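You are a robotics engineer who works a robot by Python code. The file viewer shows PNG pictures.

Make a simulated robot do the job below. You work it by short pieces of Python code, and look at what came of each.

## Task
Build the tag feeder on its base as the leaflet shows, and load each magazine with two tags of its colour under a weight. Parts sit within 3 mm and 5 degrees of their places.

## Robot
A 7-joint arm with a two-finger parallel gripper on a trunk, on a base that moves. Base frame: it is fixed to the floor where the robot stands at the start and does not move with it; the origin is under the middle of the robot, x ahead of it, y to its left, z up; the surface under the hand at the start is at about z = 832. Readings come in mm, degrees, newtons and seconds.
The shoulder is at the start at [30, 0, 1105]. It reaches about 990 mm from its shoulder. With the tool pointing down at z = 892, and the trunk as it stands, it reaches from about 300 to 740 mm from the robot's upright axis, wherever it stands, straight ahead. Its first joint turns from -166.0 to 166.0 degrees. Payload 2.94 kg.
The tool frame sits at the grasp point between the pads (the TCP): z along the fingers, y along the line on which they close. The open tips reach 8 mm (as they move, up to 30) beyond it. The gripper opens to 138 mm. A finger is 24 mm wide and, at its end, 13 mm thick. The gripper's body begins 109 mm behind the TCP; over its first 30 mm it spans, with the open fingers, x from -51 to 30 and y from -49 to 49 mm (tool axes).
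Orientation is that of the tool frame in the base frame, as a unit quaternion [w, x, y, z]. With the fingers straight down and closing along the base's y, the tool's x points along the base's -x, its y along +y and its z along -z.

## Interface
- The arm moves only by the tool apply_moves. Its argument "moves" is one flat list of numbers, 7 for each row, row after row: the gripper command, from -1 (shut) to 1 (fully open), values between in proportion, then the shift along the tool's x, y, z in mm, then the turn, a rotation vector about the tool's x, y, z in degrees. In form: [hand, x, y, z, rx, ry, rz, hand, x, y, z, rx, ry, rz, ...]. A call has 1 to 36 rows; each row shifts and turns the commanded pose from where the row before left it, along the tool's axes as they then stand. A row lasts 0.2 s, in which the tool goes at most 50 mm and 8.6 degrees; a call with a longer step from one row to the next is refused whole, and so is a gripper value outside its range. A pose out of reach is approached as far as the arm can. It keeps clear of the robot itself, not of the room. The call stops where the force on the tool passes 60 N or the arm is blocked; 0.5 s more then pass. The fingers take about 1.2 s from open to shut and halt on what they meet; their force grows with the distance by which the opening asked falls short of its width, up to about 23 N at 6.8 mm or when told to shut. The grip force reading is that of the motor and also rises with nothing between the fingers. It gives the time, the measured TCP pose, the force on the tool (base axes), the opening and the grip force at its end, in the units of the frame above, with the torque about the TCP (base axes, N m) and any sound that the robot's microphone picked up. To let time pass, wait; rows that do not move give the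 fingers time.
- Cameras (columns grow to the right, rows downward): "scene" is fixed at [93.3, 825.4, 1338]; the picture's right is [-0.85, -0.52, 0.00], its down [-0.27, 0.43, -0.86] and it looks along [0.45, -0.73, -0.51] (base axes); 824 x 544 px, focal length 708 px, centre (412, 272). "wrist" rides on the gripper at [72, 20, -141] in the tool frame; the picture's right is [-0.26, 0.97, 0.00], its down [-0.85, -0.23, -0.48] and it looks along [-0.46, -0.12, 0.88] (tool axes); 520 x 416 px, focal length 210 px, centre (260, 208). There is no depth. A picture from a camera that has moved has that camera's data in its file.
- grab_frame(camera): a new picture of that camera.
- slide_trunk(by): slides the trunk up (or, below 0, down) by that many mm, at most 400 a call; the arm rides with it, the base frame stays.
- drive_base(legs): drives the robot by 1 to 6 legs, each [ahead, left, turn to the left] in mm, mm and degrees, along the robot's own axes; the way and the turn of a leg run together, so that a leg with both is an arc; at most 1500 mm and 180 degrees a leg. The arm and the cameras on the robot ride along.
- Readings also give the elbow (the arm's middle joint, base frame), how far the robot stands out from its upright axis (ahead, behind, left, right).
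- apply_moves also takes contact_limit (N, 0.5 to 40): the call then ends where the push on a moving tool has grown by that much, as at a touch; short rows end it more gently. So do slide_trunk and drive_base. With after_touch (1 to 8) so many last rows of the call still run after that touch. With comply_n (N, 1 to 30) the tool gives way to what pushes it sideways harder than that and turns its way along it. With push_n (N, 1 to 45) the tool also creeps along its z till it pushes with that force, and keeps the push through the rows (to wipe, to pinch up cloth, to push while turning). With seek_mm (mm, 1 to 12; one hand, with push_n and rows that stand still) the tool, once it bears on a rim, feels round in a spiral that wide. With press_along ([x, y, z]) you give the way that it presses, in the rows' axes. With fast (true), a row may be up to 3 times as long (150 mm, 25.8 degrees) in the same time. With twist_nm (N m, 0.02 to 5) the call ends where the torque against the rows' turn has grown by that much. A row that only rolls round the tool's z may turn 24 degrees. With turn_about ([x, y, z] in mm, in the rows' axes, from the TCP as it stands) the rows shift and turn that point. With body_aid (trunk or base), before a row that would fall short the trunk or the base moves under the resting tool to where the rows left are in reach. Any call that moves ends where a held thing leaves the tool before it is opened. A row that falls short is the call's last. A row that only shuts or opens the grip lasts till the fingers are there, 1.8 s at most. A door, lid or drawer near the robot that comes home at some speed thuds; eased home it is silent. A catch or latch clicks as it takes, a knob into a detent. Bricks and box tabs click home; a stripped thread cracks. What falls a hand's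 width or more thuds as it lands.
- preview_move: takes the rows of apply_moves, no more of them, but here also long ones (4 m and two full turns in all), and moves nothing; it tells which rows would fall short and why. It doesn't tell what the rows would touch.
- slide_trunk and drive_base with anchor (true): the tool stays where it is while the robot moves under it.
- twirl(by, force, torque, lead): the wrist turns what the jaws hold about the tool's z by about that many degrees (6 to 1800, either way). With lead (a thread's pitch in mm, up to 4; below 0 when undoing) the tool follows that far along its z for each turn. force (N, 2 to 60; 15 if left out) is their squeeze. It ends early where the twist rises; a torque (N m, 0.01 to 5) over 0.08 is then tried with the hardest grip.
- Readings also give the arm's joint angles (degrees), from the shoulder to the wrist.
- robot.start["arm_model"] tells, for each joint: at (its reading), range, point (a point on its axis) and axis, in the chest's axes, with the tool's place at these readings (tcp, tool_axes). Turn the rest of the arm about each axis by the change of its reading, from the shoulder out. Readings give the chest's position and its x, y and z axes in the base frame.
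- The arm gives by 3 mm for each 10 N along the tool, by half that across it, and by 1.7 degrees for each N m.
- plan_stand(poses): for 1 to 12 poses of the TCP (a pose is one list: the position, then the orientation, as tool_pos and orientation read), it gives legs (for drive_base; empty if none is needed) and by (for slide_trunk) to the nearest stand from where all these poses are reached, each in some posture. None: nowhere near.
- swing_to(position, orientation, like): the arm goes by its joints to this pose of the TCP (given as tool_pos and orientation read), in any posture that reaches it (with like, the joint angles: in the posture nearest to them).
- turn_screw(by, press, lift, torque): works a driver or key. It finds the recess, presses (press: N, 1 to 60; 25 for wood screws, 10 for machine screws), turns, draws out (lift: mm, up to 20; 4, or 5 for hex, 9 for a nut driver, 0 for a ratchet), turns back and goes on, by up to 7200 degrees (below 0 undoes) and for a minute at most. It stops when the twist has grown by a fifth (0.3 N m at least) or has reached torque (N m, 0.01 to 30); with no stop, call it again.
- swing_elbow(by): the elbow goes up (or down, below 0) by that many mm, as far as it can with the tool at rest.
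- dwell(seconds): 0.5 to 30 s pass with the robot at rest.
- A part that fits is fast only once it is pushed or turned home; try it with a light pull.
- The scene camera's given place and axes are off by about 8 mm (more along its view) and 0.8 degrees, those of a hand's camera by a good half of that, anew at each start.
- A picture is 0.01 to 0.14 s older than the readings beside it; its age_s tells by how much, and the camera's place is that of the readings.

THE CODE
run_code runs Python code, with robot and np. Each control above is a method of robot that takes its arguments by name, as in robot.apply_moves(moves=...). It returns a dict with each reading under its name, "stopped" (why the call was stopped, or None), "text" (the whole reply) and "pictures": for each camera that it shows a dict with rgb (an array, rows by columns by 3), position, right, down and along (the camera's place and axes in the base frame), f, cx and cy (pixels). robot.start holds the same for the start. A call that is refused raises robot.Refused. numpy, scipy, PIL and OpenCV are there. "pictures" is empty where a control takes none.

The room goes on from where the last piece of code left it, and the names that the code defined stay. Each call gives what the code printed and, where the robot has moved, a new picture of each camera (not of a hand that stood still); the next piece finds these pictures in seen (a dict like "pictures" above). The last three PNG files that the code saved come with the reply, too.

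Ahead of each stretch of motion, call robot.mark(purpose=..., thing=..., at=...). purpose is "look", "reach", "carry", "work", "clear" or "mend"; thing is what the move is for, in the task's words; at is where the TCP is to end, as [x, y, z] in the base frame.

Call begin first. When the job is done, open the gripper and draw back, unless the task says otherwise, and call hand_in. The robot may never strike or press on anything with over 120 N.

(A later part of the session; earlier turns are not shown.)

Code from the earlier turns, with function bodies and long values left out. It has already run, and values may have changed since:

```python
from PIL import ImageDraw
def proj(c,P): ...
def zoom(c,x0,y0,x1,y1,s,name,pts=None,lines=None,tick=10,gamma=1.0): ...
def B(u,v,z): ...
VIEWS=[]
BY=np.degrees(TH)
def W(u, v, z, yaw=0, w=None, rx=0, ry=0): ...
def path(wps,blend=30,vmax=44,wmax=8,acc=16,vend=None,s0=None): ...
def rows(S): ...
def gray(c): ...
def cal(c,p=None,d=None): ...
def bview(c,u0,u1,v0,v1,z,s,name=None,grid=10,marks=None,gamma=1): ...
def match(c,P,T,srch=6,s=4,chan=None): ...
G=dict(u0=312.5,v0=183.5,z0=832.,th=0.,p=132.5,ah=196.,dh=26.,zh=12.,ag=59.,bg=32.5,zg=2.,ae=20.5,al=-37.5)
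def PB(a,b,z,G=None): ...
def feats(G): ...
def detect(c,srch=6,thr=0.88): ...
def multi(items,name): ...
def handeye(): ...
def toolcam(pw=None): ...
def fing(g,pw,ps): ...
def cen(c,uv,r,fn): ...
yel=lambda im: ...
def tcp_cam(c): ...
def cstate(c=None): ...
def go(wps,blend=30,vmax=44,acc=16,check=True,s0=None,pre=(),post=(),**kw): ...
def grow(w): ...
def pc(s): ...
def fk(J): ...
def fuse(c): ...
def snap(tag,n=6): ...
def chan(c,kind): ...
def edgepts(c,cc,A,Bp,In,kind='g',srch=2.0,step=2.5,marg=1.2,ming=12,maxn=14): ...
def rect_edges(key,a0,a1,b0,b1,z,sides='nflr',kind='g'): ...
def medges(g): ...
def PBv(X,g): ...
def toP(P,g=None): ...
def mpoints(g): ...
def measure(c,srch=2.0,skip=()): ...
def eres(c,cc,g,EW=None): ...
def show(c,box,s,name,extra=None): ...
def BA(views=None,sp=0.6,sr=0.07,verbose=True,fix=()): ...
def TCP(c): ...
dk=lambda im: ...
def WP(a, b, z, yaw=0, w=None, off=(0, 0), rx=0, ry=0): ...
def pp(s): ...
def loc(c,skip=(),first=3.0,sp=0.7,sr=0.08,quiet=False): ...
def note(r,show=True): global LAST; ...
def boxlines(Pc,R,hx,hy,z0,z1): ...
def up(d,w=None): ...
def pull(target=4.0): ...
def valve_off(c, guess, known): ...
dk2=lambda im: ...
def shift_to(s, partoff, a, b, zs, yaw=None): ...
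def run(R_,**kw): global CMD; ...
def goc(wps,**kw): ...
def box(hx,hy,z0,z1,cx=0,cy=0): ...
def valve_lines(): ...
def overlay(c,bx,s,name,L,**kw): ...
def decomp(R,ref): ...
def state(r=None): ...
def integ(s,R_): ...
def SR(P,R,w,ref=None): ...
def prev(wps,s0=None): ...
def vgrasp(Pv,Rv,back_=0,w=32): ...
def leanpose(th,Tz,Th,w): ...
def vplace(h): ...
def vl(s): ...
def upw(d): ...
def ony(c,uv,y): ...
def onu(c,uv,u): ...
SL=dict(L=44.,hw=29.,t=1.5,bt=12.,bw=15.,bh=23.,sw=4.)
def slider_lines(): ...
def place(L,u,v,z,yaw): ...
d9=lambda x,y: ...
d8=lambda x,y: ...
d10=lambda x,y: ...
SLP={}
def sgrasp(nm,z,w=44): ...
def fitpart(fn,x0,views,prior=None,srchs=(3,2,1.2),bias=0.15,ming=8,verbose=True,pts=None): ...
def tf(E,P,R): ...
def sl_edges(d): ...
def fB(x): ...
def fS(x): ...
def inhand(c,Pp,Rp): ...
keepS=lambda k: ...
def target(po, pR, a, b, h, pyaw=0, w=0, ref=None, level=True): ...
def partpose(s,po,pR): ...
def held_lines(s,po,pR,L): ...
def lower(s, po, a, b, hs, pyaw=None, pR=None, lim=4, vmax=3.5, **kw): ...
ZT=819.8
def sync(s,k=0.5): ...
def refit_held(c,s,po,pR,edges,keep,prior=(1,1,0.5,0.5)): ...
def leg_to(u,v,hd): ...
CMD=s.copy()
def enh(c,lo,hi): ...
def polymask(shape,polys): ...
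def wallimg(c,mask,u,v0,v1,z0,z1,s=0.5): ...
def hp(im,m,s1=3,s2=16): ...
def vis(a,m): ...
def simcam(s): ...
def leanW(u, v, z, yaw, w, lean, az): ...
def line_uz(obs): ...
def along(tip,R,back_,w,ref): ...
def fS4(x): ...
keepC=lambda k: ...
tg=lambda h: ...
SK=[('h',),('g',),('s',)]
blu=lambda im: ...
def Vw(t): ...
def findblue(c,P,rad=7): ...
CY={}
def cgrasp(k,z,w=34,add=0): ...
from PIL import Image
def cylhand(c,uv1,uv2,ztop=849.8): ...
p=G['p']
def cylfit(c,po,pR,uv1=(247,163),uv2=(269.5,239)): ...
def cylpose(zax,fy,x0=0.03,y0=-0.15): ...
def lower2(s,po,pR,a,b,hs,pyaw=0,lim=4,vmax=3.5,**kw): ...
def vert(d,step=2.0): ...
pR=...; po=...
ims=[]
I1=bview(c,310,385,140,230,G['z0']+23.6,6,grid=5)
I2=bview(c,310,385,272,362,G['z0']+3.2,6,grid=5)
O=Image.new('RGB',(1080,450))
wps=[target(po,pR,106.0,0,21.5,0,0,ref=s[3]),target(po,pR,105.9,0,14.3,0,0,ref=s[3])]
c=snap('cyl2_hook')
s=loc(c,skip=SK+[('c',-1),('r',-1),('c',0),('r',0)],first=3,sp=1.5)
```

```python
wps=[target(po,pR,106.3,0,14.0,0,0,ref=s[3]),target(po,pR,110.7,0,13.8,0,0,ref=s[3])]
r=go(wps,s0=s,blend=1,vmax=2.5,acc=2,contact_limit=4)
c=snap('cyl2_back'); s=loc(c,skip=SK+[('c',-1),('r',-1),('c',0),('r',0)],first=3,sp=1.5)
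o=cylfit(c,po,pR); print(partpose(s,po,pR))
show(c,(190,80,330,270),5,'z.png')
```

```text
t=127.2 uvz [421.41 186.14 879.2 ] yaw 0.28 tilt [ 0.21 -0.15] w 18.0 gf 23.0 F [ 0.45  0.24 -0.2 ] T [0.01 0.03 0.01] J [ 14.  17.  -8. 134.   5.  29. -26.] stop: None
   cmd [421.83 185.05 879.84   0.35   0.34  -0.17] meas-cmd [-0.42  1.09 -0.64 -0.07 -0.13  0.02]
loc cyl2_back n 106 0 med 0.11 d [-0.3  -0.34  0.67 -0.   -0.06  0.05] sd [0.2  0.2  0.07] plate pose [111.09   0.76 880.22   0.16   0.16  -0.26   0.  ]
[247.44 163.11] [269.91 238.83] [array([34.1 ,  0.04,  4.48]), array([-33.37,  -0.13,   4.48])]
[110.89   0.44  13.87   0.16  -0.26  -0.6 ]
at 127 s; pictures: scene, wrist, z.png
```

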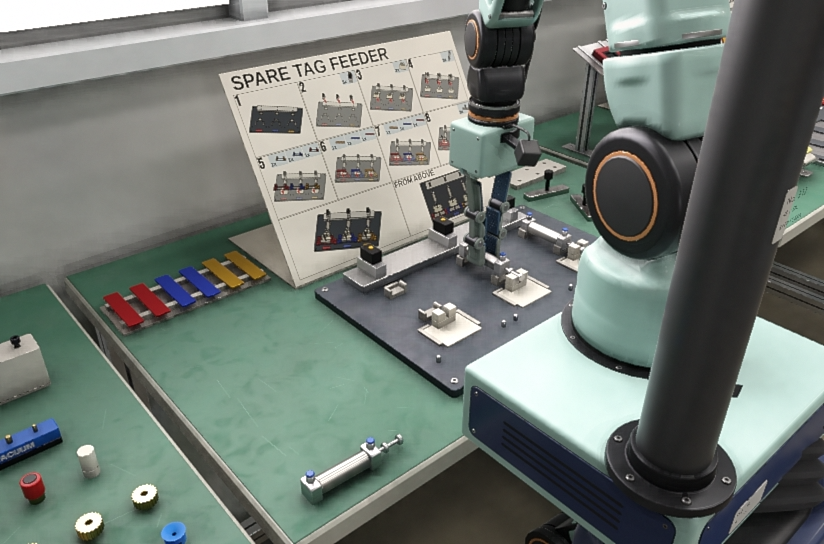

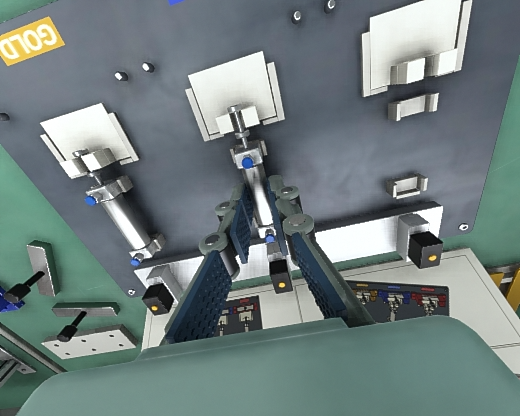

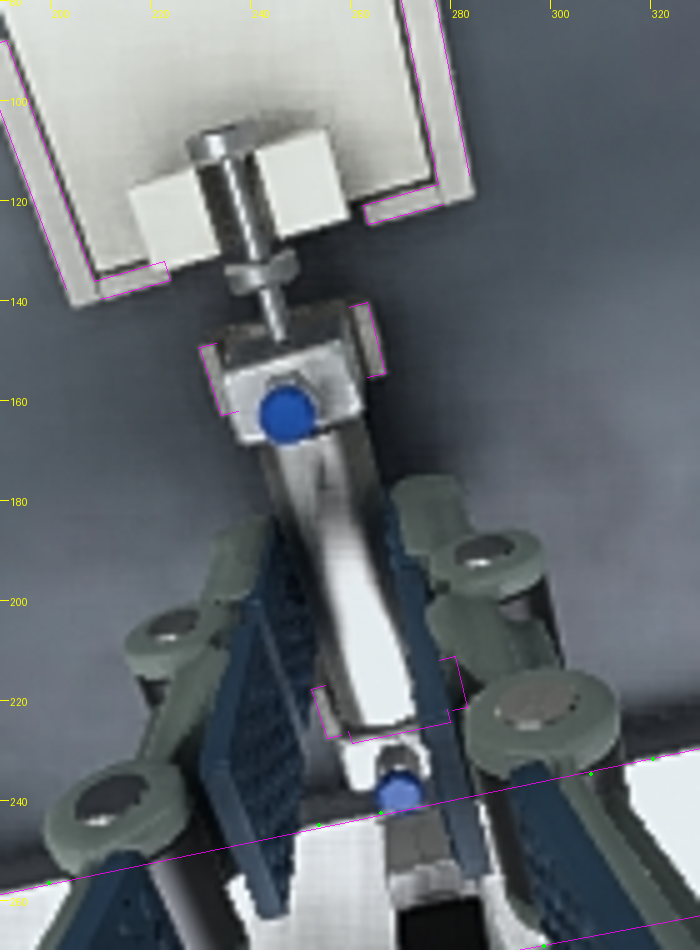

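```python
robot.mark(purpose='work',thing='cylinder',at=[float(x) for x in target(po,pR,110.55,0,5.7,0,0,ref=BY)[:3]])
def seat(s,a,b,h0,h1,lim=5):
    t0=s.copy(); cur=partpose(s,po,pR); d=PBv([a,b,0],G)-PBv([cur[0],cur[1],0],G); t0[:3]+=d; t0[3]-=cur[3]*0.7
    t1=t0.copy(); t0[2]+=h0-cur[2]; t1[2]+=h1-cur[2]
    return go([t0,t1],s0=s,blend=1,vmax=2.2,acc=3,contact_limit=lim)
r=seat(s,110.6,0.1,12.5,3.0)
if 'snap' in str(r.get('heard')):
    r=run([upw(1.0),upw(0.8),grow(0),grow(0)])
c=snap('cyl2_pull'); s=loc(c,skip=SK+[('c',-1),('r',-1),('c',0),('r',0)],first=3,sp=1.5)
o=cylfit(c,po,pR); print(partpose(s,po,pR))
show(c,(190,80,330,270),5,'z.png')
```

```text
t=128.8 uvz [421.   184.75 873.2 ] yaw 0.28 tilt [ 0.34 -0.05] w 18.0 gf 22.9 F [ 0.81  0.77 -3.1 ] T [-0.05  0.04  0.01] J [ 14.  18.  -8. 134.   5.  28. -26.] stop: stopped in row 6: the force on the tool changed by as much as was asked; the commanded pose now lies on the row's line, as far along as the tool got
    heard snap
   cmd [421.52 184.68 873.5    0.23   0.34  -0.17] meas-cmd [-0.52  0.08 -0.3   0.05  0.    0.12]
t=129.7 uvz [421.   184.75 873.2 ] yaw 0.28 tilt [ 0.34 -0.05] w 18.0 gf 22.3 F [ 2.07  2.43 -5.8 ] T [-0.01  0.06 -0.01] J [ 14.  18.  -8. 134.   5.  28. -26.] stop: None
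    mean force [3.12, 1.2, -5.7]
   cmd [421.52 184.68 875.3    0.23   0.34  -0.17] meas-cmd [-0.52  0.08 -2.1   0.05  0.    0.12]
loc cyl2_pull n 103 0 med 0.11 d [-0.52 -0.5  -0.35  0.03 -0.07  0.05] sd [0.2  0.2  0.08] plate pose [110.45   0.27 873.59   0.15   0.21  -0.21   0.  ]
[247.5  163.04] [270.06 238.87] [array([34.13,  0.09,  4.48]), array([-33.44,  -0.01,   4.48])]
[110.22  -0.08   7.25   0.15  -0.21  -0.65]
at 130 s; pictures: scene, wrist, z.png
```

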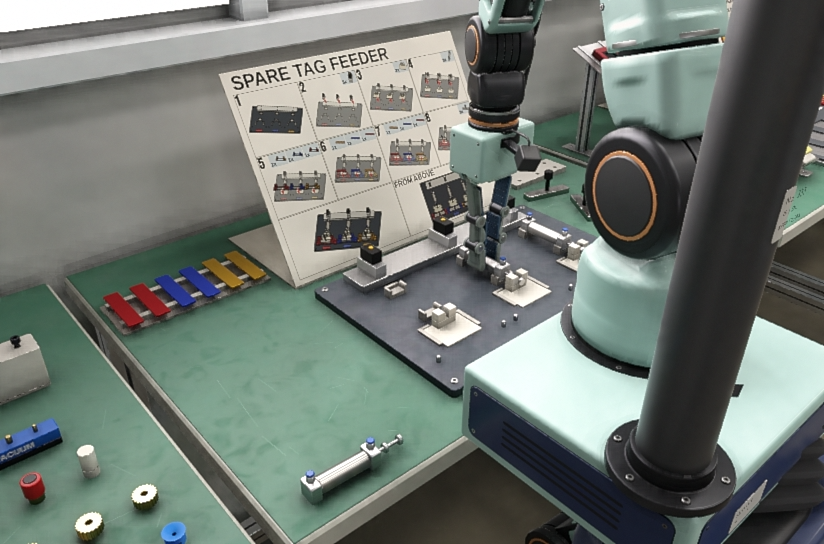

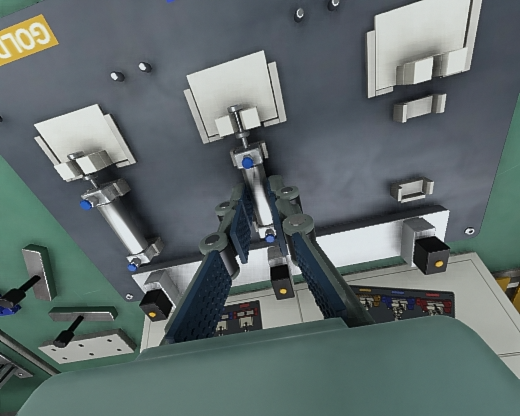

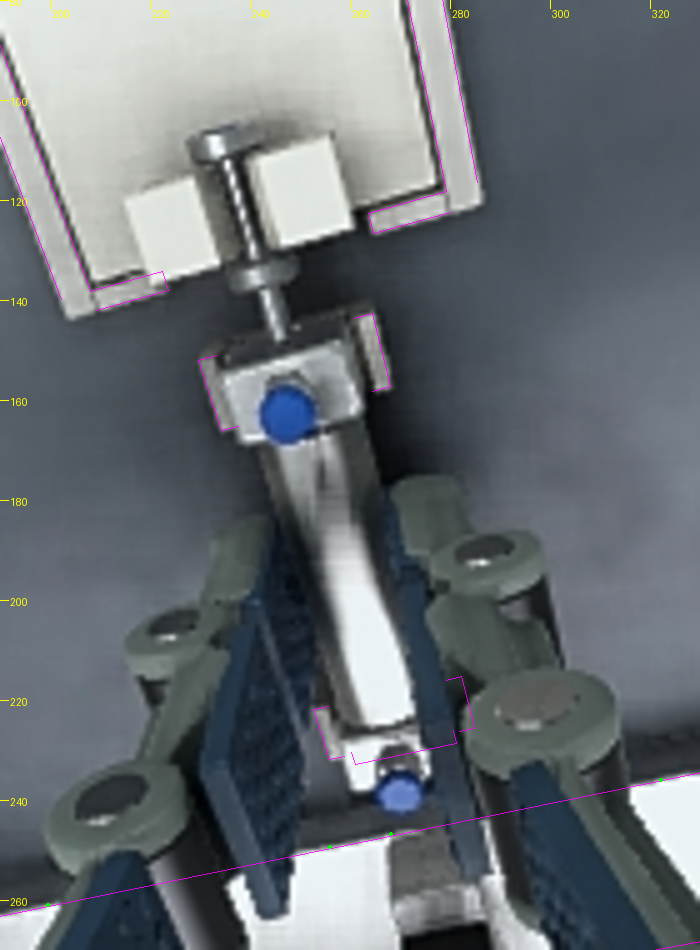

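```python
CY['C1']=np.array([246.5,554.3,88.4]); Tg=cgrasp('C1',854.5)
a0=CMD.copy(); a0[2]=930; a0[4:6]=[0,0]; a0[6]=34
T1=Tg.copy(); T1[2]=925
print(prev([a0,T1,Tg]))
robot.mark(purpose='clear',thing='cylinder',at=[float(x) for x in CMD[:3]+[0,0,50]])
r=run([grow(34)])
robot.mark(purpose='reach',thing='cylinder',at=[float(x) for x in Tg[:3]])
r=goc([a0,T1,Tg],blend=[26,32],vmax=44,acc=12)
c=snap('cyl1_open'); s=cstate(c)
zoom(c,190,80,330,270,5,'z.png')
cylfit(c,np.array([0,0,s[2]-ZT]),pR)
```

```text
would fall short: row 2, 3 (row 2: joint 4 at its end (1 is at the shoulder); short by 249.0 mm and 53.0 degrees; another posture of the arm reaches the last pose; with body_aid the robot looks for a place from which the rows are in reach)
t=130.9 uvz [421.   184.75 873.2 ] yaw 0.28 tilt [ 0.34 -0.05] w 33.7 gf 0.0 F [-0.54  1.4   0.1 ] T [ 0.02 -0.    0.02] J [ 14.  18.  -8. 134.   5.  28. -26.] stop: None
    mean force [-0.04, -0.07, -0.16]
   cmd [421.52 184.68 875.3    0.23   0.34  -0.17] meas-cmd [-0.52  0.08 -2.1   0.05  0.    0.12]
PREVIEW: would fall short: row 8, 9, 10, 11 (row 8: joint 4 at its end (1 is at the shoulder); short by 32.0 mm and 7.0 degrees; another posture of the arm reaches the last pose; with body_aid the robot looks for a place from which the rows are in reach)
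Traceback (most recent call last):
  File "code95", line 9, in <module>
    r=goc([a0,T1,Tg],blend=[26,32],vmax=44,acc=12)
  File "code36", line 24, in goc
    def goc(wps,**kw): return go(wps,s0=CMD.copy(),**kw)
                              ~~^^^^^^^^^^^^^^^^^^^^^^^^
  File "code19", line 14, in go
    if check!='force': raise RuntimeError('not in reach')
                       ^^^^^^^^^^^^^^^^^^^^^^^^^^^^^^^^^^
RuntimeError: not in reach
at 131 s; pictures: scene, wrist
```

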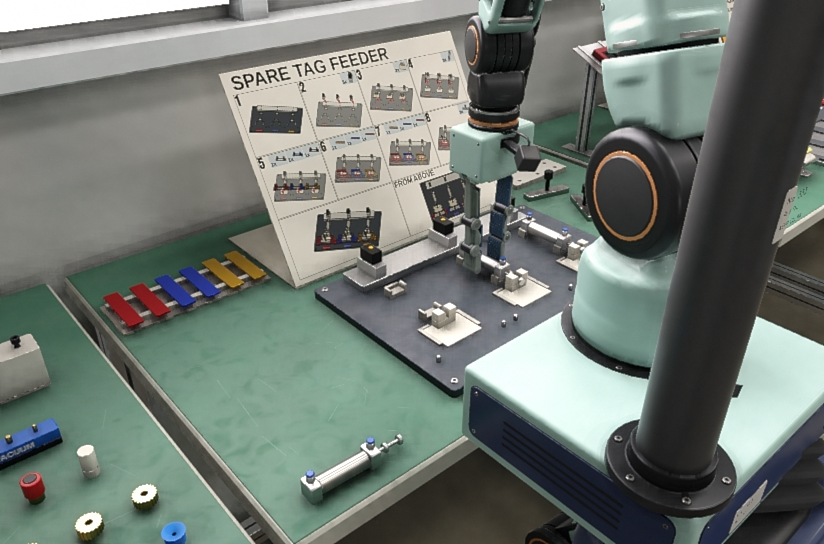

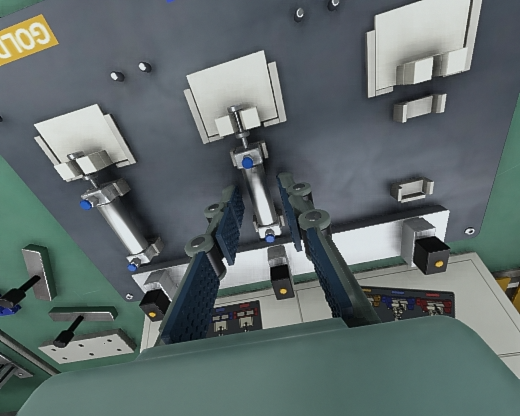

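```python
def pv(wps,blend=30,vmax=44,acc=12,s0=None):
    S=path(wps,blend,vmax,acc=acc,s0=CMD.copy() if s0 is None else s0); R_=rows(S)
    return len(R_),robot.preview_move(moves=[float(x) for x in R_[:36].ravel()])['text']
m=W(385,450,925,55,34); T1=Tg.copy(); T1[2]=910
print(pv([a0,m,T1,Tg],[26,90,24]))
```

```text
(18, 'every row is in reach')
at 131 s; pictures: scene, wrist
```

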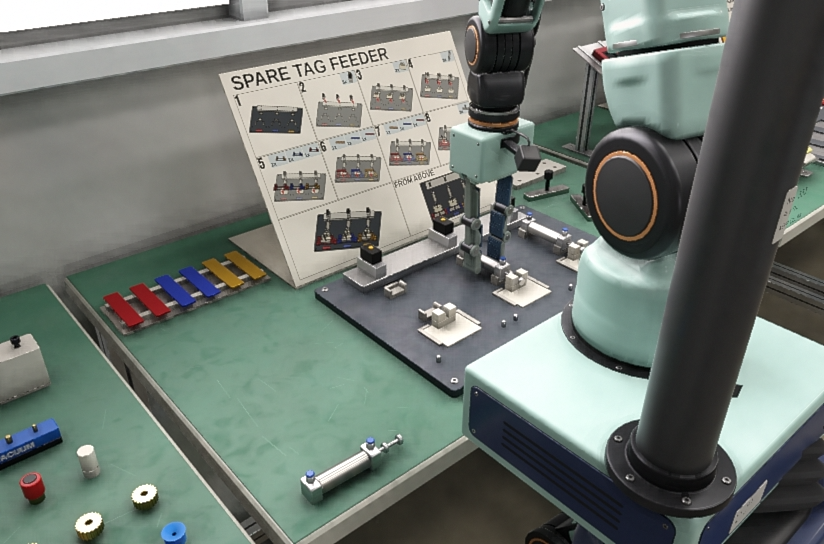

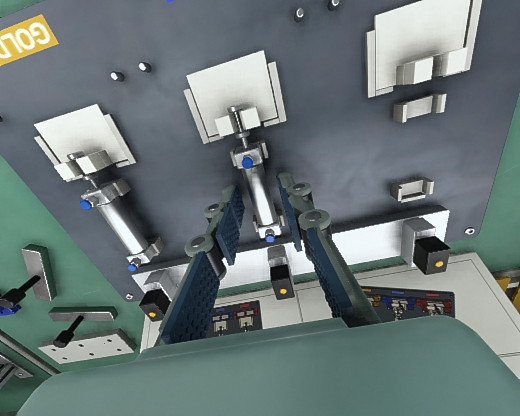

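```python
r=goc([a0,m,T1,Tg],blend=[26,90,24],vmax=44,acc=12)
c=snap('cyl1_open'); s=cstate(c)
zoom(c,190,80,330,270,5,'z.png')
cylfit(c,np.array([0,0,s[2]-ZT]),pR)
```

```text
t=135.0 uvz [246.37 556.12 857.  ] yaw 88.24 tilt [0. 0.] w 33.7 gf 0.1 F [ 0.07  0.13 -0.3 ] T [0.   0.02 0.02] J [-36.  17.  25. 144. -18.  22. -10.] stop: None
   cmd [246.5 554.3 854.5  88.4  -0.   -0. ] meas-cmd [-0.13  1.82  2.5  -0.16  0.    0.  ]
[247.78 161.01] [270.39 236.44] [array([34.71,  0.32,  7.39]), array([-33.16,   0.47,   7.39])]
at 135 s; pictures: scene, wrist, z.png
```

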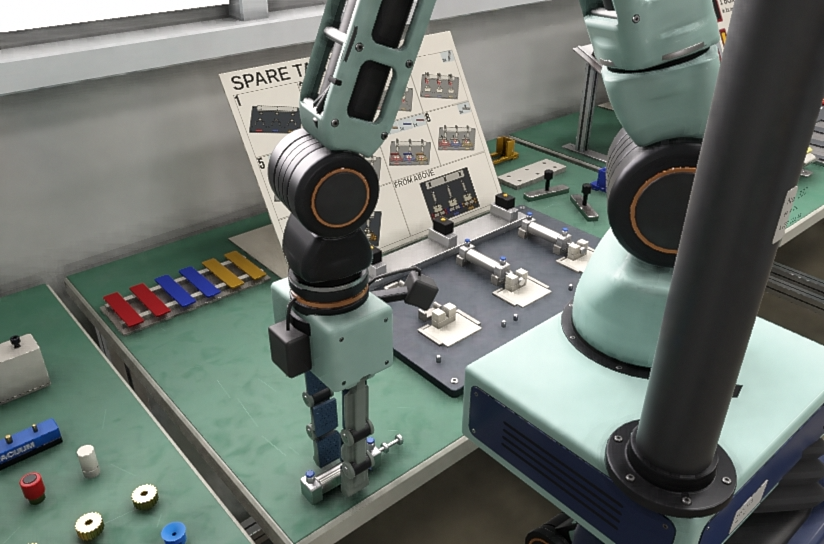

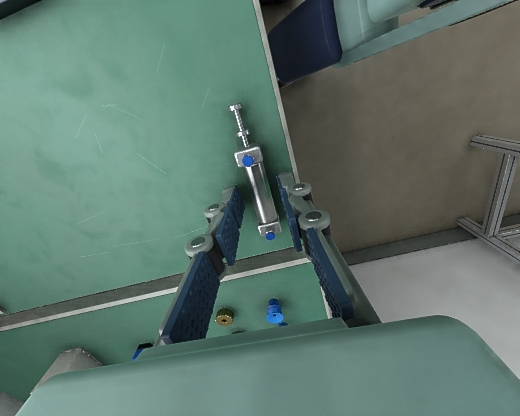

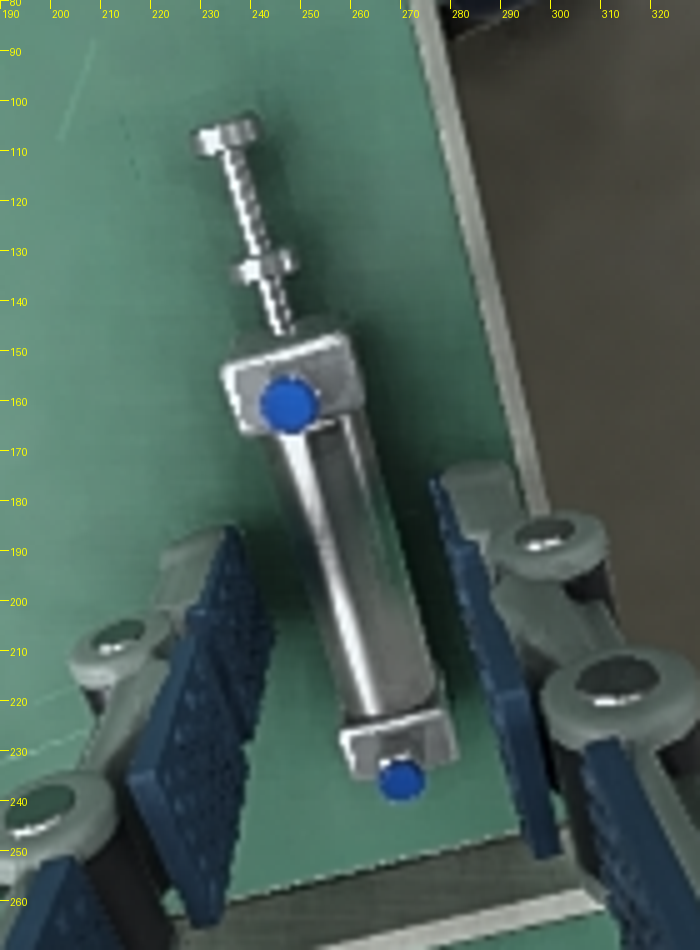

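```python
r=run([[26/69-1,0.6,0.3,2.7,0,0,0],grow(0)])
c=snap('cyl1_grip'); s=cstate(c)
def cylfit2(c,z0=34.5,uv1=(247,163),uv2=(269.5,239)):
    o=cylfit(c,np.array([0,0,z0]),None,uv1,uv2); L=np.linalg.norm(o[0]-o[1]); z=z0+(68/L-1)*(z0-30+141)*0.7
    o=cylfit(c,np.array([0,0,z]),None,uv1,uv2); return z-10,o
zax,o=cylfit2(c,s[2]-ZT); po,pR=cylpose(zax,(o[0][1]+o[1][1])/2,x0=(o[0][0]+o[1][0])/2); print(po)
if 17<r['width']<19.5:
    T=target(po,pR,110.7,p,22,0,0,ref=BY)
    a0=CMD.copy(); a0[2]=912; a0[3]-=3; m=W(385,490,925,50,0)
    T1=T.copy(); T1[2]=925; T1[3]+=2
    print(pv([a0,m,T1,T],[24,70,20],36,9))
    robot.mark(purpose='carry',thing='cylinder',at=[float(x) for x in target(po,pR,110.7,p,6.3,0,0,ref=BY)[:3]])
    r=goc([a0,m,T1,T],blend=[24,70,20],vmax=36,acc=9)
    SKC=SK+[('c',),('r',)]
    c=snap('cyl1_hover'); s=loc(c,skip=SKC,first=4,sp=1.5)
    o=cylfit(c,po,pR); po,pR=cylpose(zax,(o[0][1]+o[1][1])/2,x0=(o[0][0]+o[1][0])/2); print(partpose(s,po,pR))
    show(c,(190,80,330,270),5,'z.png')
```

```text
t=135.7 uvz [245.14 555.01 853.9 ] yaw 88.24 tilt [-0.09 -0.07] w 17.9 gf 23.0 F [0.6  0.08 3.  ] T [0.04 0.04 0.01] J [-37.  17.  25. 144. -19.  22. -10.] stop: None
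   cmd [246.18 553.71 851.8   88.4   -0.    -0.  ] meas-cmd [-1.04  1.3   2.1  -0.16 -0.09 -0.07]
[247.49 164.02] [270.37 239.73] [array([33.28, -0.21,  5.17]), array([-34.89,  -0.06,   5.17])]
[247.49 164.02] [270.37 239.73] [array([33.34, -0.17,  4.92]), array([-34.71,  -0.03,   4.92])]
[-0.68 -0.17 34.92]
(18, 'every row is in reach')
t=139.6 uvz [420.46 318.65 888.6 ] yaw 0.16 tilt [0.02 0.11] w 17.9 gf 22.9 F [ 0.54 -0.04 -1.  ] T [-0.01 -0.01  0.01] J [ -2.  13.   0. 138.  -0.  30.   2.] stop: None
   cmd [419.99 316.94 888.79   0.17  -0.    -0.  ] meas-cmd [ 0.48  1.71 -0.19 -0.01  0.02  0.11]
loc cyl1_hover n 65 0 med 0.11 d [-0.57  0.53 -0.05 -0.03  0.08 -0.04] sd [0.32 0.2  0.19] plate pose [109.45 134.04 889.22  -0.1    0.06   0.13   0.  ]
[247.6 163.9] [270.74 239.62] [array([33.4 , -0.07,  4.92]), array([-34.68,   0.3 ,   4.92])]
[110.02 133.72  22.43  -0.1    0.13  -0.82]
at 140 s; pictures: scene, wrist, z.png
```

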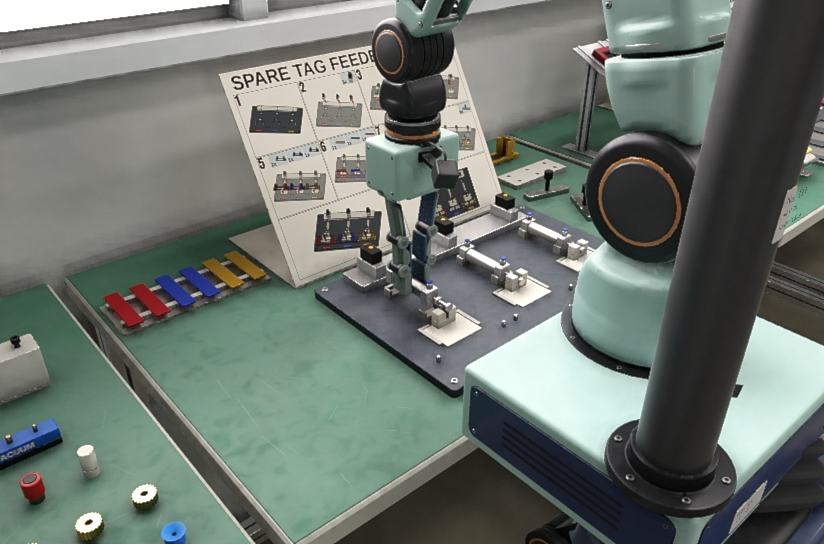

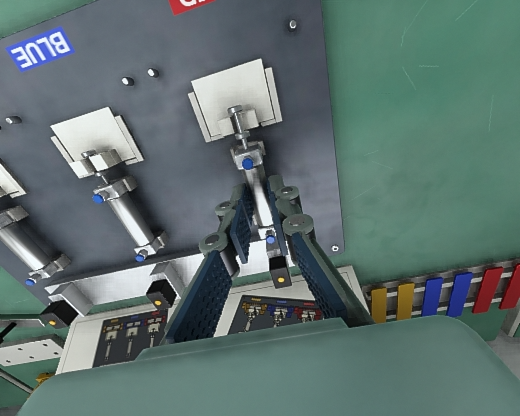

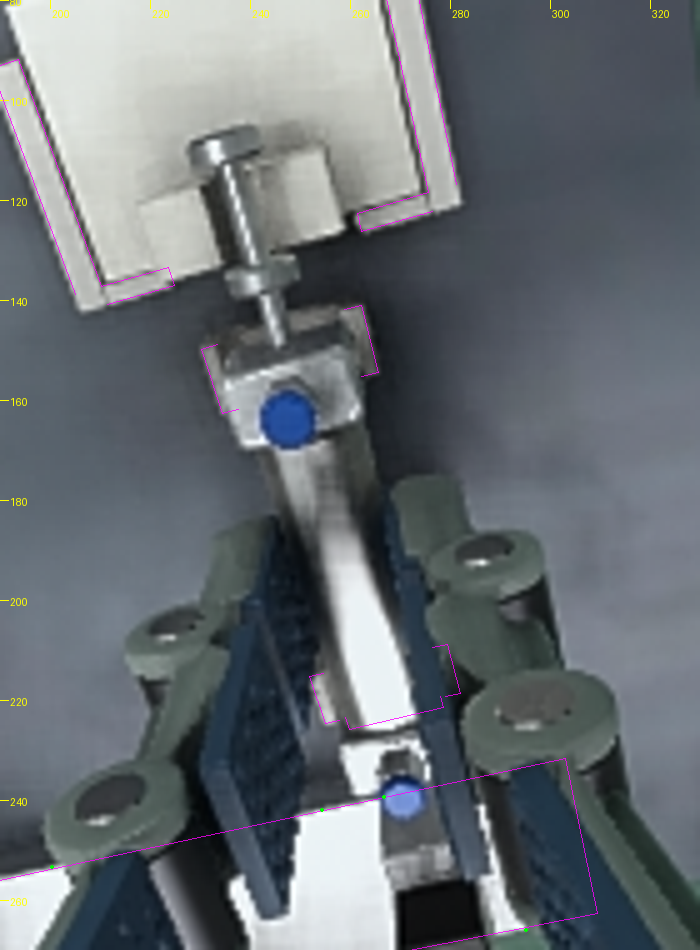

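```python
r=seat(s,110.75,p,20.5,14.5,lim=4)
c=snap('cyl1_set'); s=loc(c,skip=SKC,first=3,sp=1.5); print(partpose(s,po,pR))
show(c,(190,80,330,270),5,'z.png')
```

```text
t=140.8 uvz [419.5  316.36 881.5 ] yaw 0.16 tilt [-0.1   0.13] w 17.9 gf 23.1 F [ 0.08  1.07 -0.6 ] T [-0.01  0.05 -0.01] J [ -1.  14.   0. 138.  -0.  28.   2.] stop: None
   cmd [420.75 315.27 880.86   0.24   0.    -0.  ] meas-cmd [-1.25  1.1   0.64 -0.07 -0.1   0.13]
loc cyl1_set n 63 0 med 0.12 d [ 0.3  -0.45  0.31 -0.01  0.08 -0.03] sd [0.34 0.2  0.18] plate pose [110.29 130.64 881.85  -0.07   0.01   0.13   0.  ]
[110.85 130.35  15.06  -0.07   0.13  -0.77]
at 141 s; pictures: scene, wrist, z.png
```

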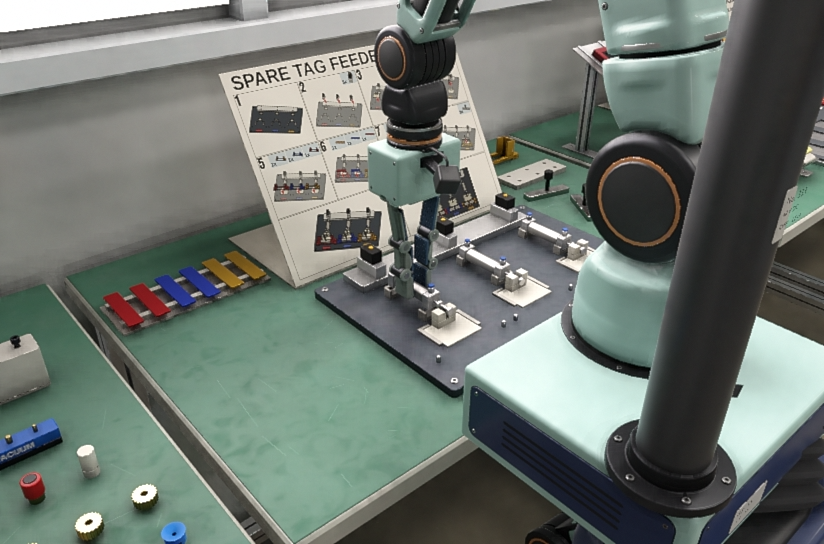

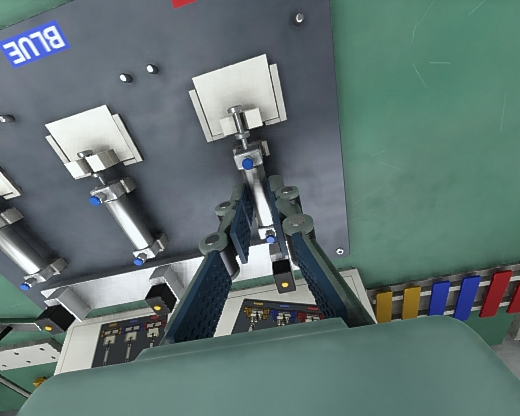

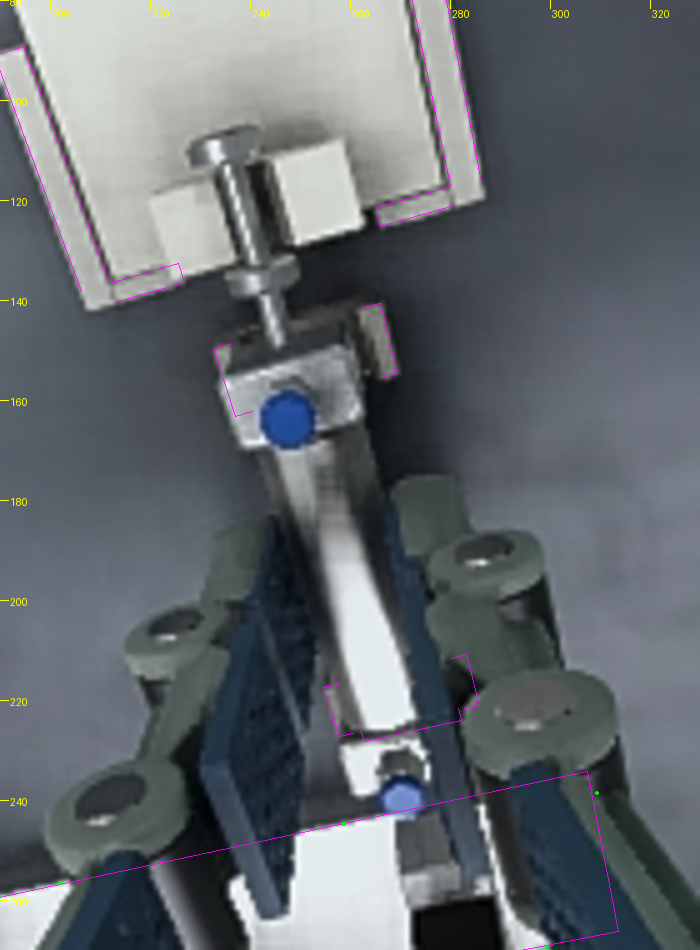

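```python
robot.mark(purpose='work',thing='cylinder',at=[float(x) for x in target(po,pR,110.6,p,6.3,0,0,ref=BY)[:3]])
r=seat(s,110.65,p-0.2,14.2,3.0)
if 'snap' in str(r.get('heard')):
    r=run([upw(1.0),upw(0.8),grow(0),grow(0)])
c=snap('cyl1_pull'); s=loc(c,skip=SKC,first=3,sp=1.5); print(partpose(s,po,pR))
show(c,(190,80,330,270),5,'z.png')
```

```text
t=142.7 uvz [420.03 317.36 873.  ] yaw 0.16 tilt [-0.11  0.02] w 17.9 gf 23.0 F [-2.6  -1.75 -2.3 ] T [-0.03 -0.09  0.02] J [ -1.  15.   0. 138.  -0.  26.   2.] stop: stopped in row 7: the force on the tool changed by as much as was asked; the commanded pose now lies on the row's line, as far along as the tool got
    heard snap
   cmd [420.57 316.75 873.3    0.29   0.    -0.  ] meas-cmd [-0.54  0.62 -0.3  -0.12 -0.11  0.02]
t=143.8 uvz [419.46 317.5  875.7 ] yaw 0.16 tilt [0.02 0.11] w 17.9 gf 23.2 F [-1.06  0.72  0.5 ] T [-0.06  0.01 -0.04] J [ -1.  15.   0. 138.  -0.  27.   2.] stop: None
    mean force [-1.1, -1.24, -2.94]
    heard pop
   cmd [420.57 316.75 875.1    0.29   0.    -0.  ] meas-cmd [-1.11  0.75  0.6  -0.12  0.02  0.11]
loc cyl1_pull n 52 0 med 0.15 d [ 0.71 -0.52  0.48  0.    0.04 -0.04] sd [0.38 0.2  0.19] plate pose [110.38 132.68 876.12  -0.05   0.06   0.12   0.  ]
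[110.95 132.36   9.33  -0.06   0.12  -0.82]
at 144 s; pictures: scene, wrist, z.png
```

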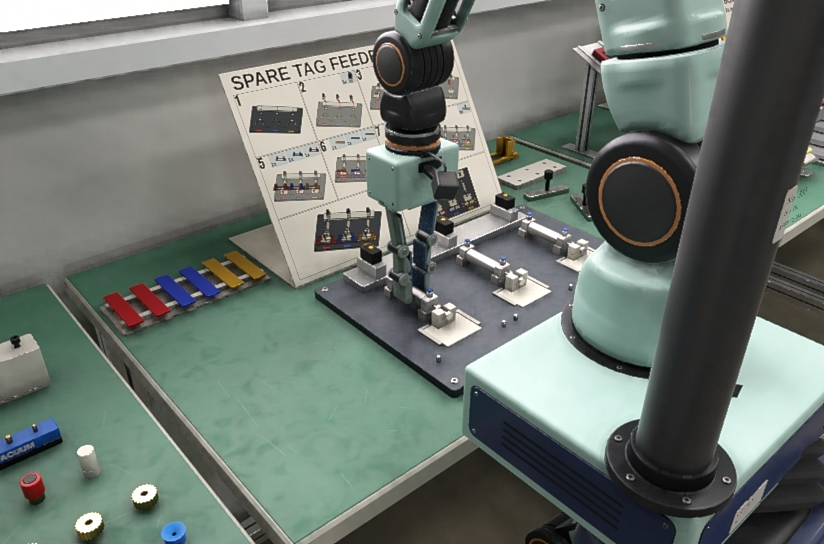

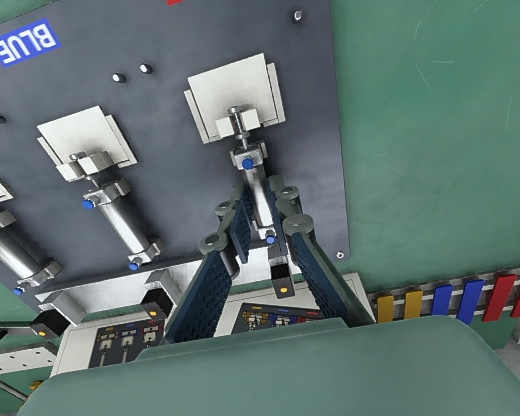

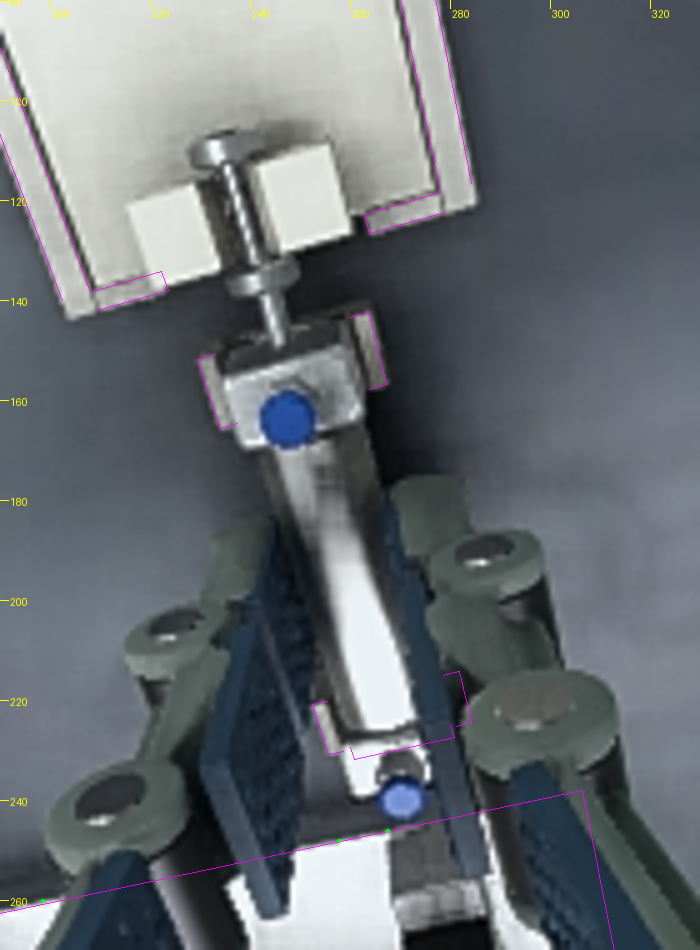

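```python
robot.mark(purpose='work',thing='cylinder',at=[float(x) for x in target(po,pR,110.6,p,6.3,0,0,ref=BY)[:3]])
r=run([upw(2.5),upw(3),upw(2),grow(0)])
c=snap('cyl1_lift'); s=loc(c,skip=SKC,first=3,sp=1.5); print(partpose(s,po,pR))
cur=partpose(s,po,pR)
if abs(cur[0]-110.7)<1 and abs(cur[1]-p)<1:
    r=seat(s,(cur[0]+110.6)/2,(cur[1]+p)/2,14,1.0,lim=12)
    c=snap('cyl1_press'); s=loc(c,skip=SKC,first=3,sp=1.5); print(partpose(s,po,pR))
show(c,(190,80,330,270),5,'z.png')
```

```text
t=144.7 uvz [420.29 317.86 882.9 ] yaw 0.16 tilt [-0.11  0.02] w 17.9 gf 22.5 F [-0.23 -0.6  -0.4 ] T [-0.   -0.03 -0.02] J [ -1.  14.   0. 138.  -0.  28.   2.] stop: None
   cmd [420.57 316.75 882.6    0.29   0.    -0.  ] meas-cmd [-0.28  1.12  0.3  -0.12 -0.11  0.02]
loc cyl1_lift n 63 0 med 0.10 d [ 0.69 -0.11 -0.14 -0.04  0.07 -0.04] sd [0.35 0.2  0.19] plate pose [110.32 132.55 883.1   -0.05   0.02   0.04   0.  ]
[110.94 132.25  16.31  -0.05   0.04  -0.78]
t=147.1 uvz [419.63 316.61 872.2 ] yaw 0.16 tilt [-0.11  0.02] w 17.9 gf 22.7 F [ 0.3  -0.64  0.8 ] T [-0.    0.01  0.01] J [ -1.  15.   0. 138.  -0.  26.   2.] stop: stopped in row 8: the force on the tool changed by as much as was asked; the commanded pose now lies on the row's line, as far along as the tool got
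    heard snap
   cmd [420.41 316.64 872.5    0.33   0.    -0.  ] meas-cmd [-0.78 -0.03 -0.3  -0.16 -0.11  0.02]
loc cyl1_press n 51 0 med 0.14 d [ 0.17  0.57  0.59 -0.04  0.04 -0.02] sd [0.42 0.21 0.2 ] plate pose [109.92 132.24 873.25  -0.05   0.01   0.06   0.  ]
[110.53 131.95   6.46  -0.05   0.06  -0.77]
at 147 s; pictures: scene, wrist, z.png
```

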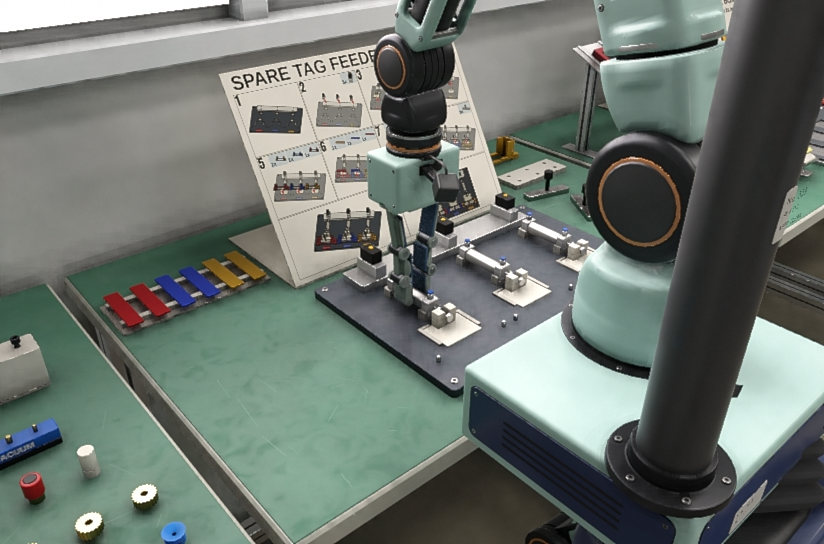

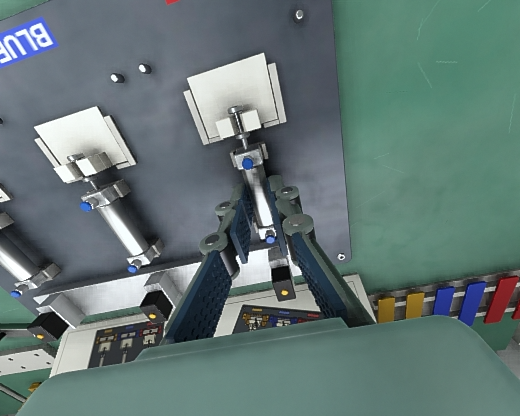

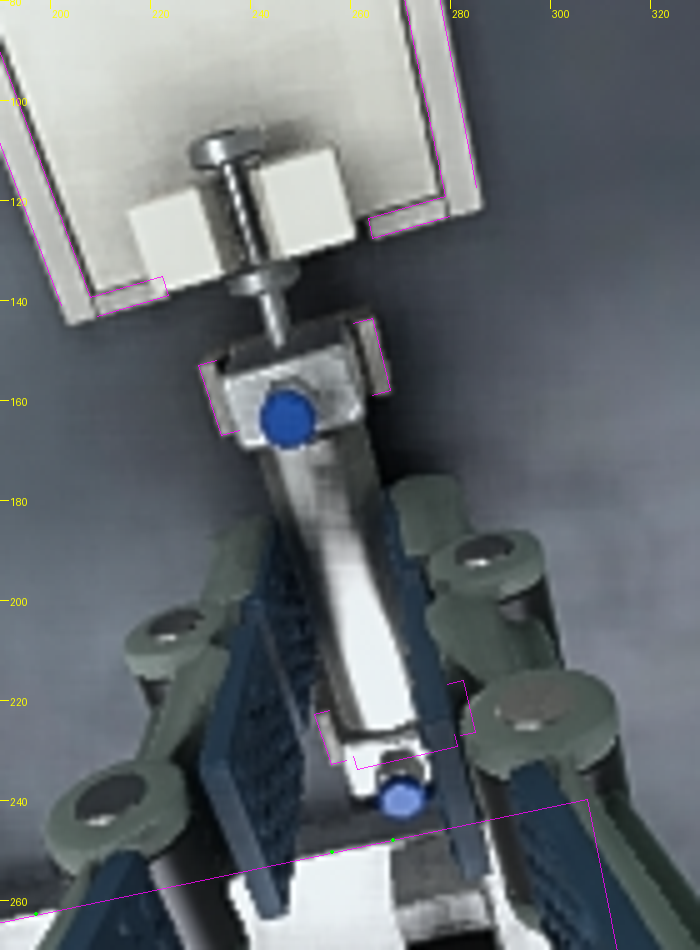

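```python
r=run([upw(0.8),upw(0.7),grow(0),grow(0)])
c=snap('cyl1_pull2'); s=loc(c,skip=SKC,first=3,sp=1.5); print(partpose(s,po,pR))
```

```text
t=147.9 uvz [419.63 316.61 872.2 ] yaw 0.16 tilt [-0.11  0.02] w 17.9 gf 23.0 F [ 0.6  -0.23 -3.6 ] T [-0.02 -0.03  0.01] J [ -1.  15.   0. 138.  -0.  26.   2.] stop: None
    mean force [-1.34, -0.25, -2.65]
   cmd [420.41 316.64 874.     0.33   0.    -0.  ] meas-cmd [-0.78 -0.03 -1.8  -0.16 -0.11  0.02]
loc cyl1_pull2 n 52 0 med 0.14 d [ 0.18  0.6   0.63 -0.03  0.06 -0.02] sd [0.46 0.22 0.2 ] plate pose [109.92 132.29 873.26  -0.04   0.01   0.08   0.  ]
[110.51 132.     6.47  -0.04   0.08  -0.77]
at 148 s; pictures: scene, wrist
```

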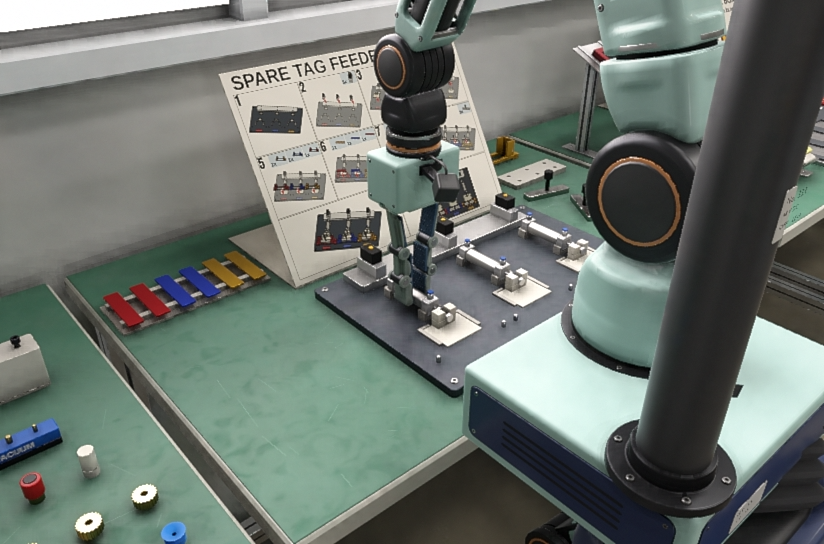

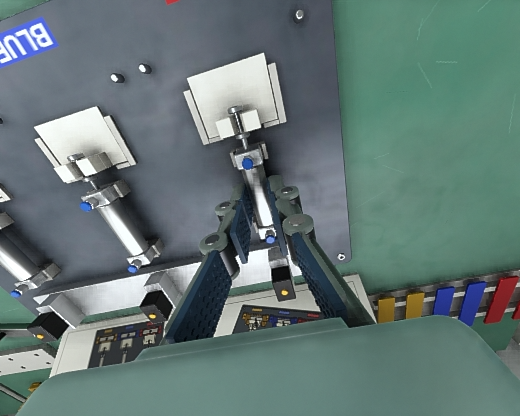

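```python
def where(P,minz=40):
    out=[]
    for v in VIEWS:
        cc=cal(v); z=(P-cc['position'])@cc['along']
        if z<minz: continue
        uv=proj(cc,P)
        if 15<uv[0]<505 and 15<uv[1]<315: out.append((v['tag'],np.round(uv),round(np.linalg.norm(P-cc['position']))))
    return out
for nm,P in [('red',B(315,-130,835)),('blue',B(455,-195,835)),('gold',B(730,-150,835))]:
    print(nm,where(P))
```

```text
red [('start', array([ 27., 126.]), 579), ('mid1', array([22., 93.]), 411), ('valve3_lean', array([292.,  17.]), 522), ('valve3_regrip', array([291.,  17.]), 520), ('cyl3_hover', array([ 21., 121.]), 282), ('cyl3_set', array([ 25., 119.]), 282)]
blue [('start', array([ 27., 196.]), 657), ('mid1', array([ 57., 204.]), 455), ('valve1_hover', array([ 29., 188.]), 342), ('valve3_hover', array([129., 127.]), 294), ('valve3_over', array([191.,  27.]), 237), ('valve3_around', array([186.,  21.]), 221), ('valve3_around2', array([180.,  27.]), 213), ('valve3_g2', array([183.,  28.]), 213), ('valve3_lean', array([219.,  28.]), 579), ('valve3_regrip', array([218.,  28.]), 578), ('cyl3_hover', array([ 66., 258.]), 347), ('cyl3_set', array([ 72., 253.]), 348), ('cyl3_set2', array([ 66., 258.]), 344), ('cyl3_pull', array([ 66., 258.]), 344)]
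gold [('start', array([ 93., 288.]), 761), ('mid1', array([165., 311.]), 537), ('valve1_above', array([246., 252.]), 299), ('valve1_grip', array([241., 281.]), 260), ('valve2_grip', array([284., 276.]), 254), ('valve3_grip', array([329., 267.]), 254), ('valve3_hover', array([241., 285.]), 384), ('valve3_over', array([226., 314.]), 269), ('valve3_lean', array([97., 79.]), 627), ('valve3_regrip', array([95., 79.]), 625)]
at 148 s; pictures: none, as the robot has not moved
```

```python
multi([(Vw('cyl3_hover'),0,40,120,320,4),(Vw('cyl3_pull'),0,40,120,320,4)],'z1.png')
multi([(Vw('valve3_hover'),40,20,190,180,5),(Vw('valve3_over'),120,0,260,100,5)],'z2.png')
multi([(Vw('valve1_above'),195,215,295,285,5),(Vw('valve2_grip'),230,235,340,310,5),(Vw('valve3_grip'),275,225,385,305,5)],'z3.png')
```

```text
at 148 s; pictures: z1.png, z2.png, z3.png
```

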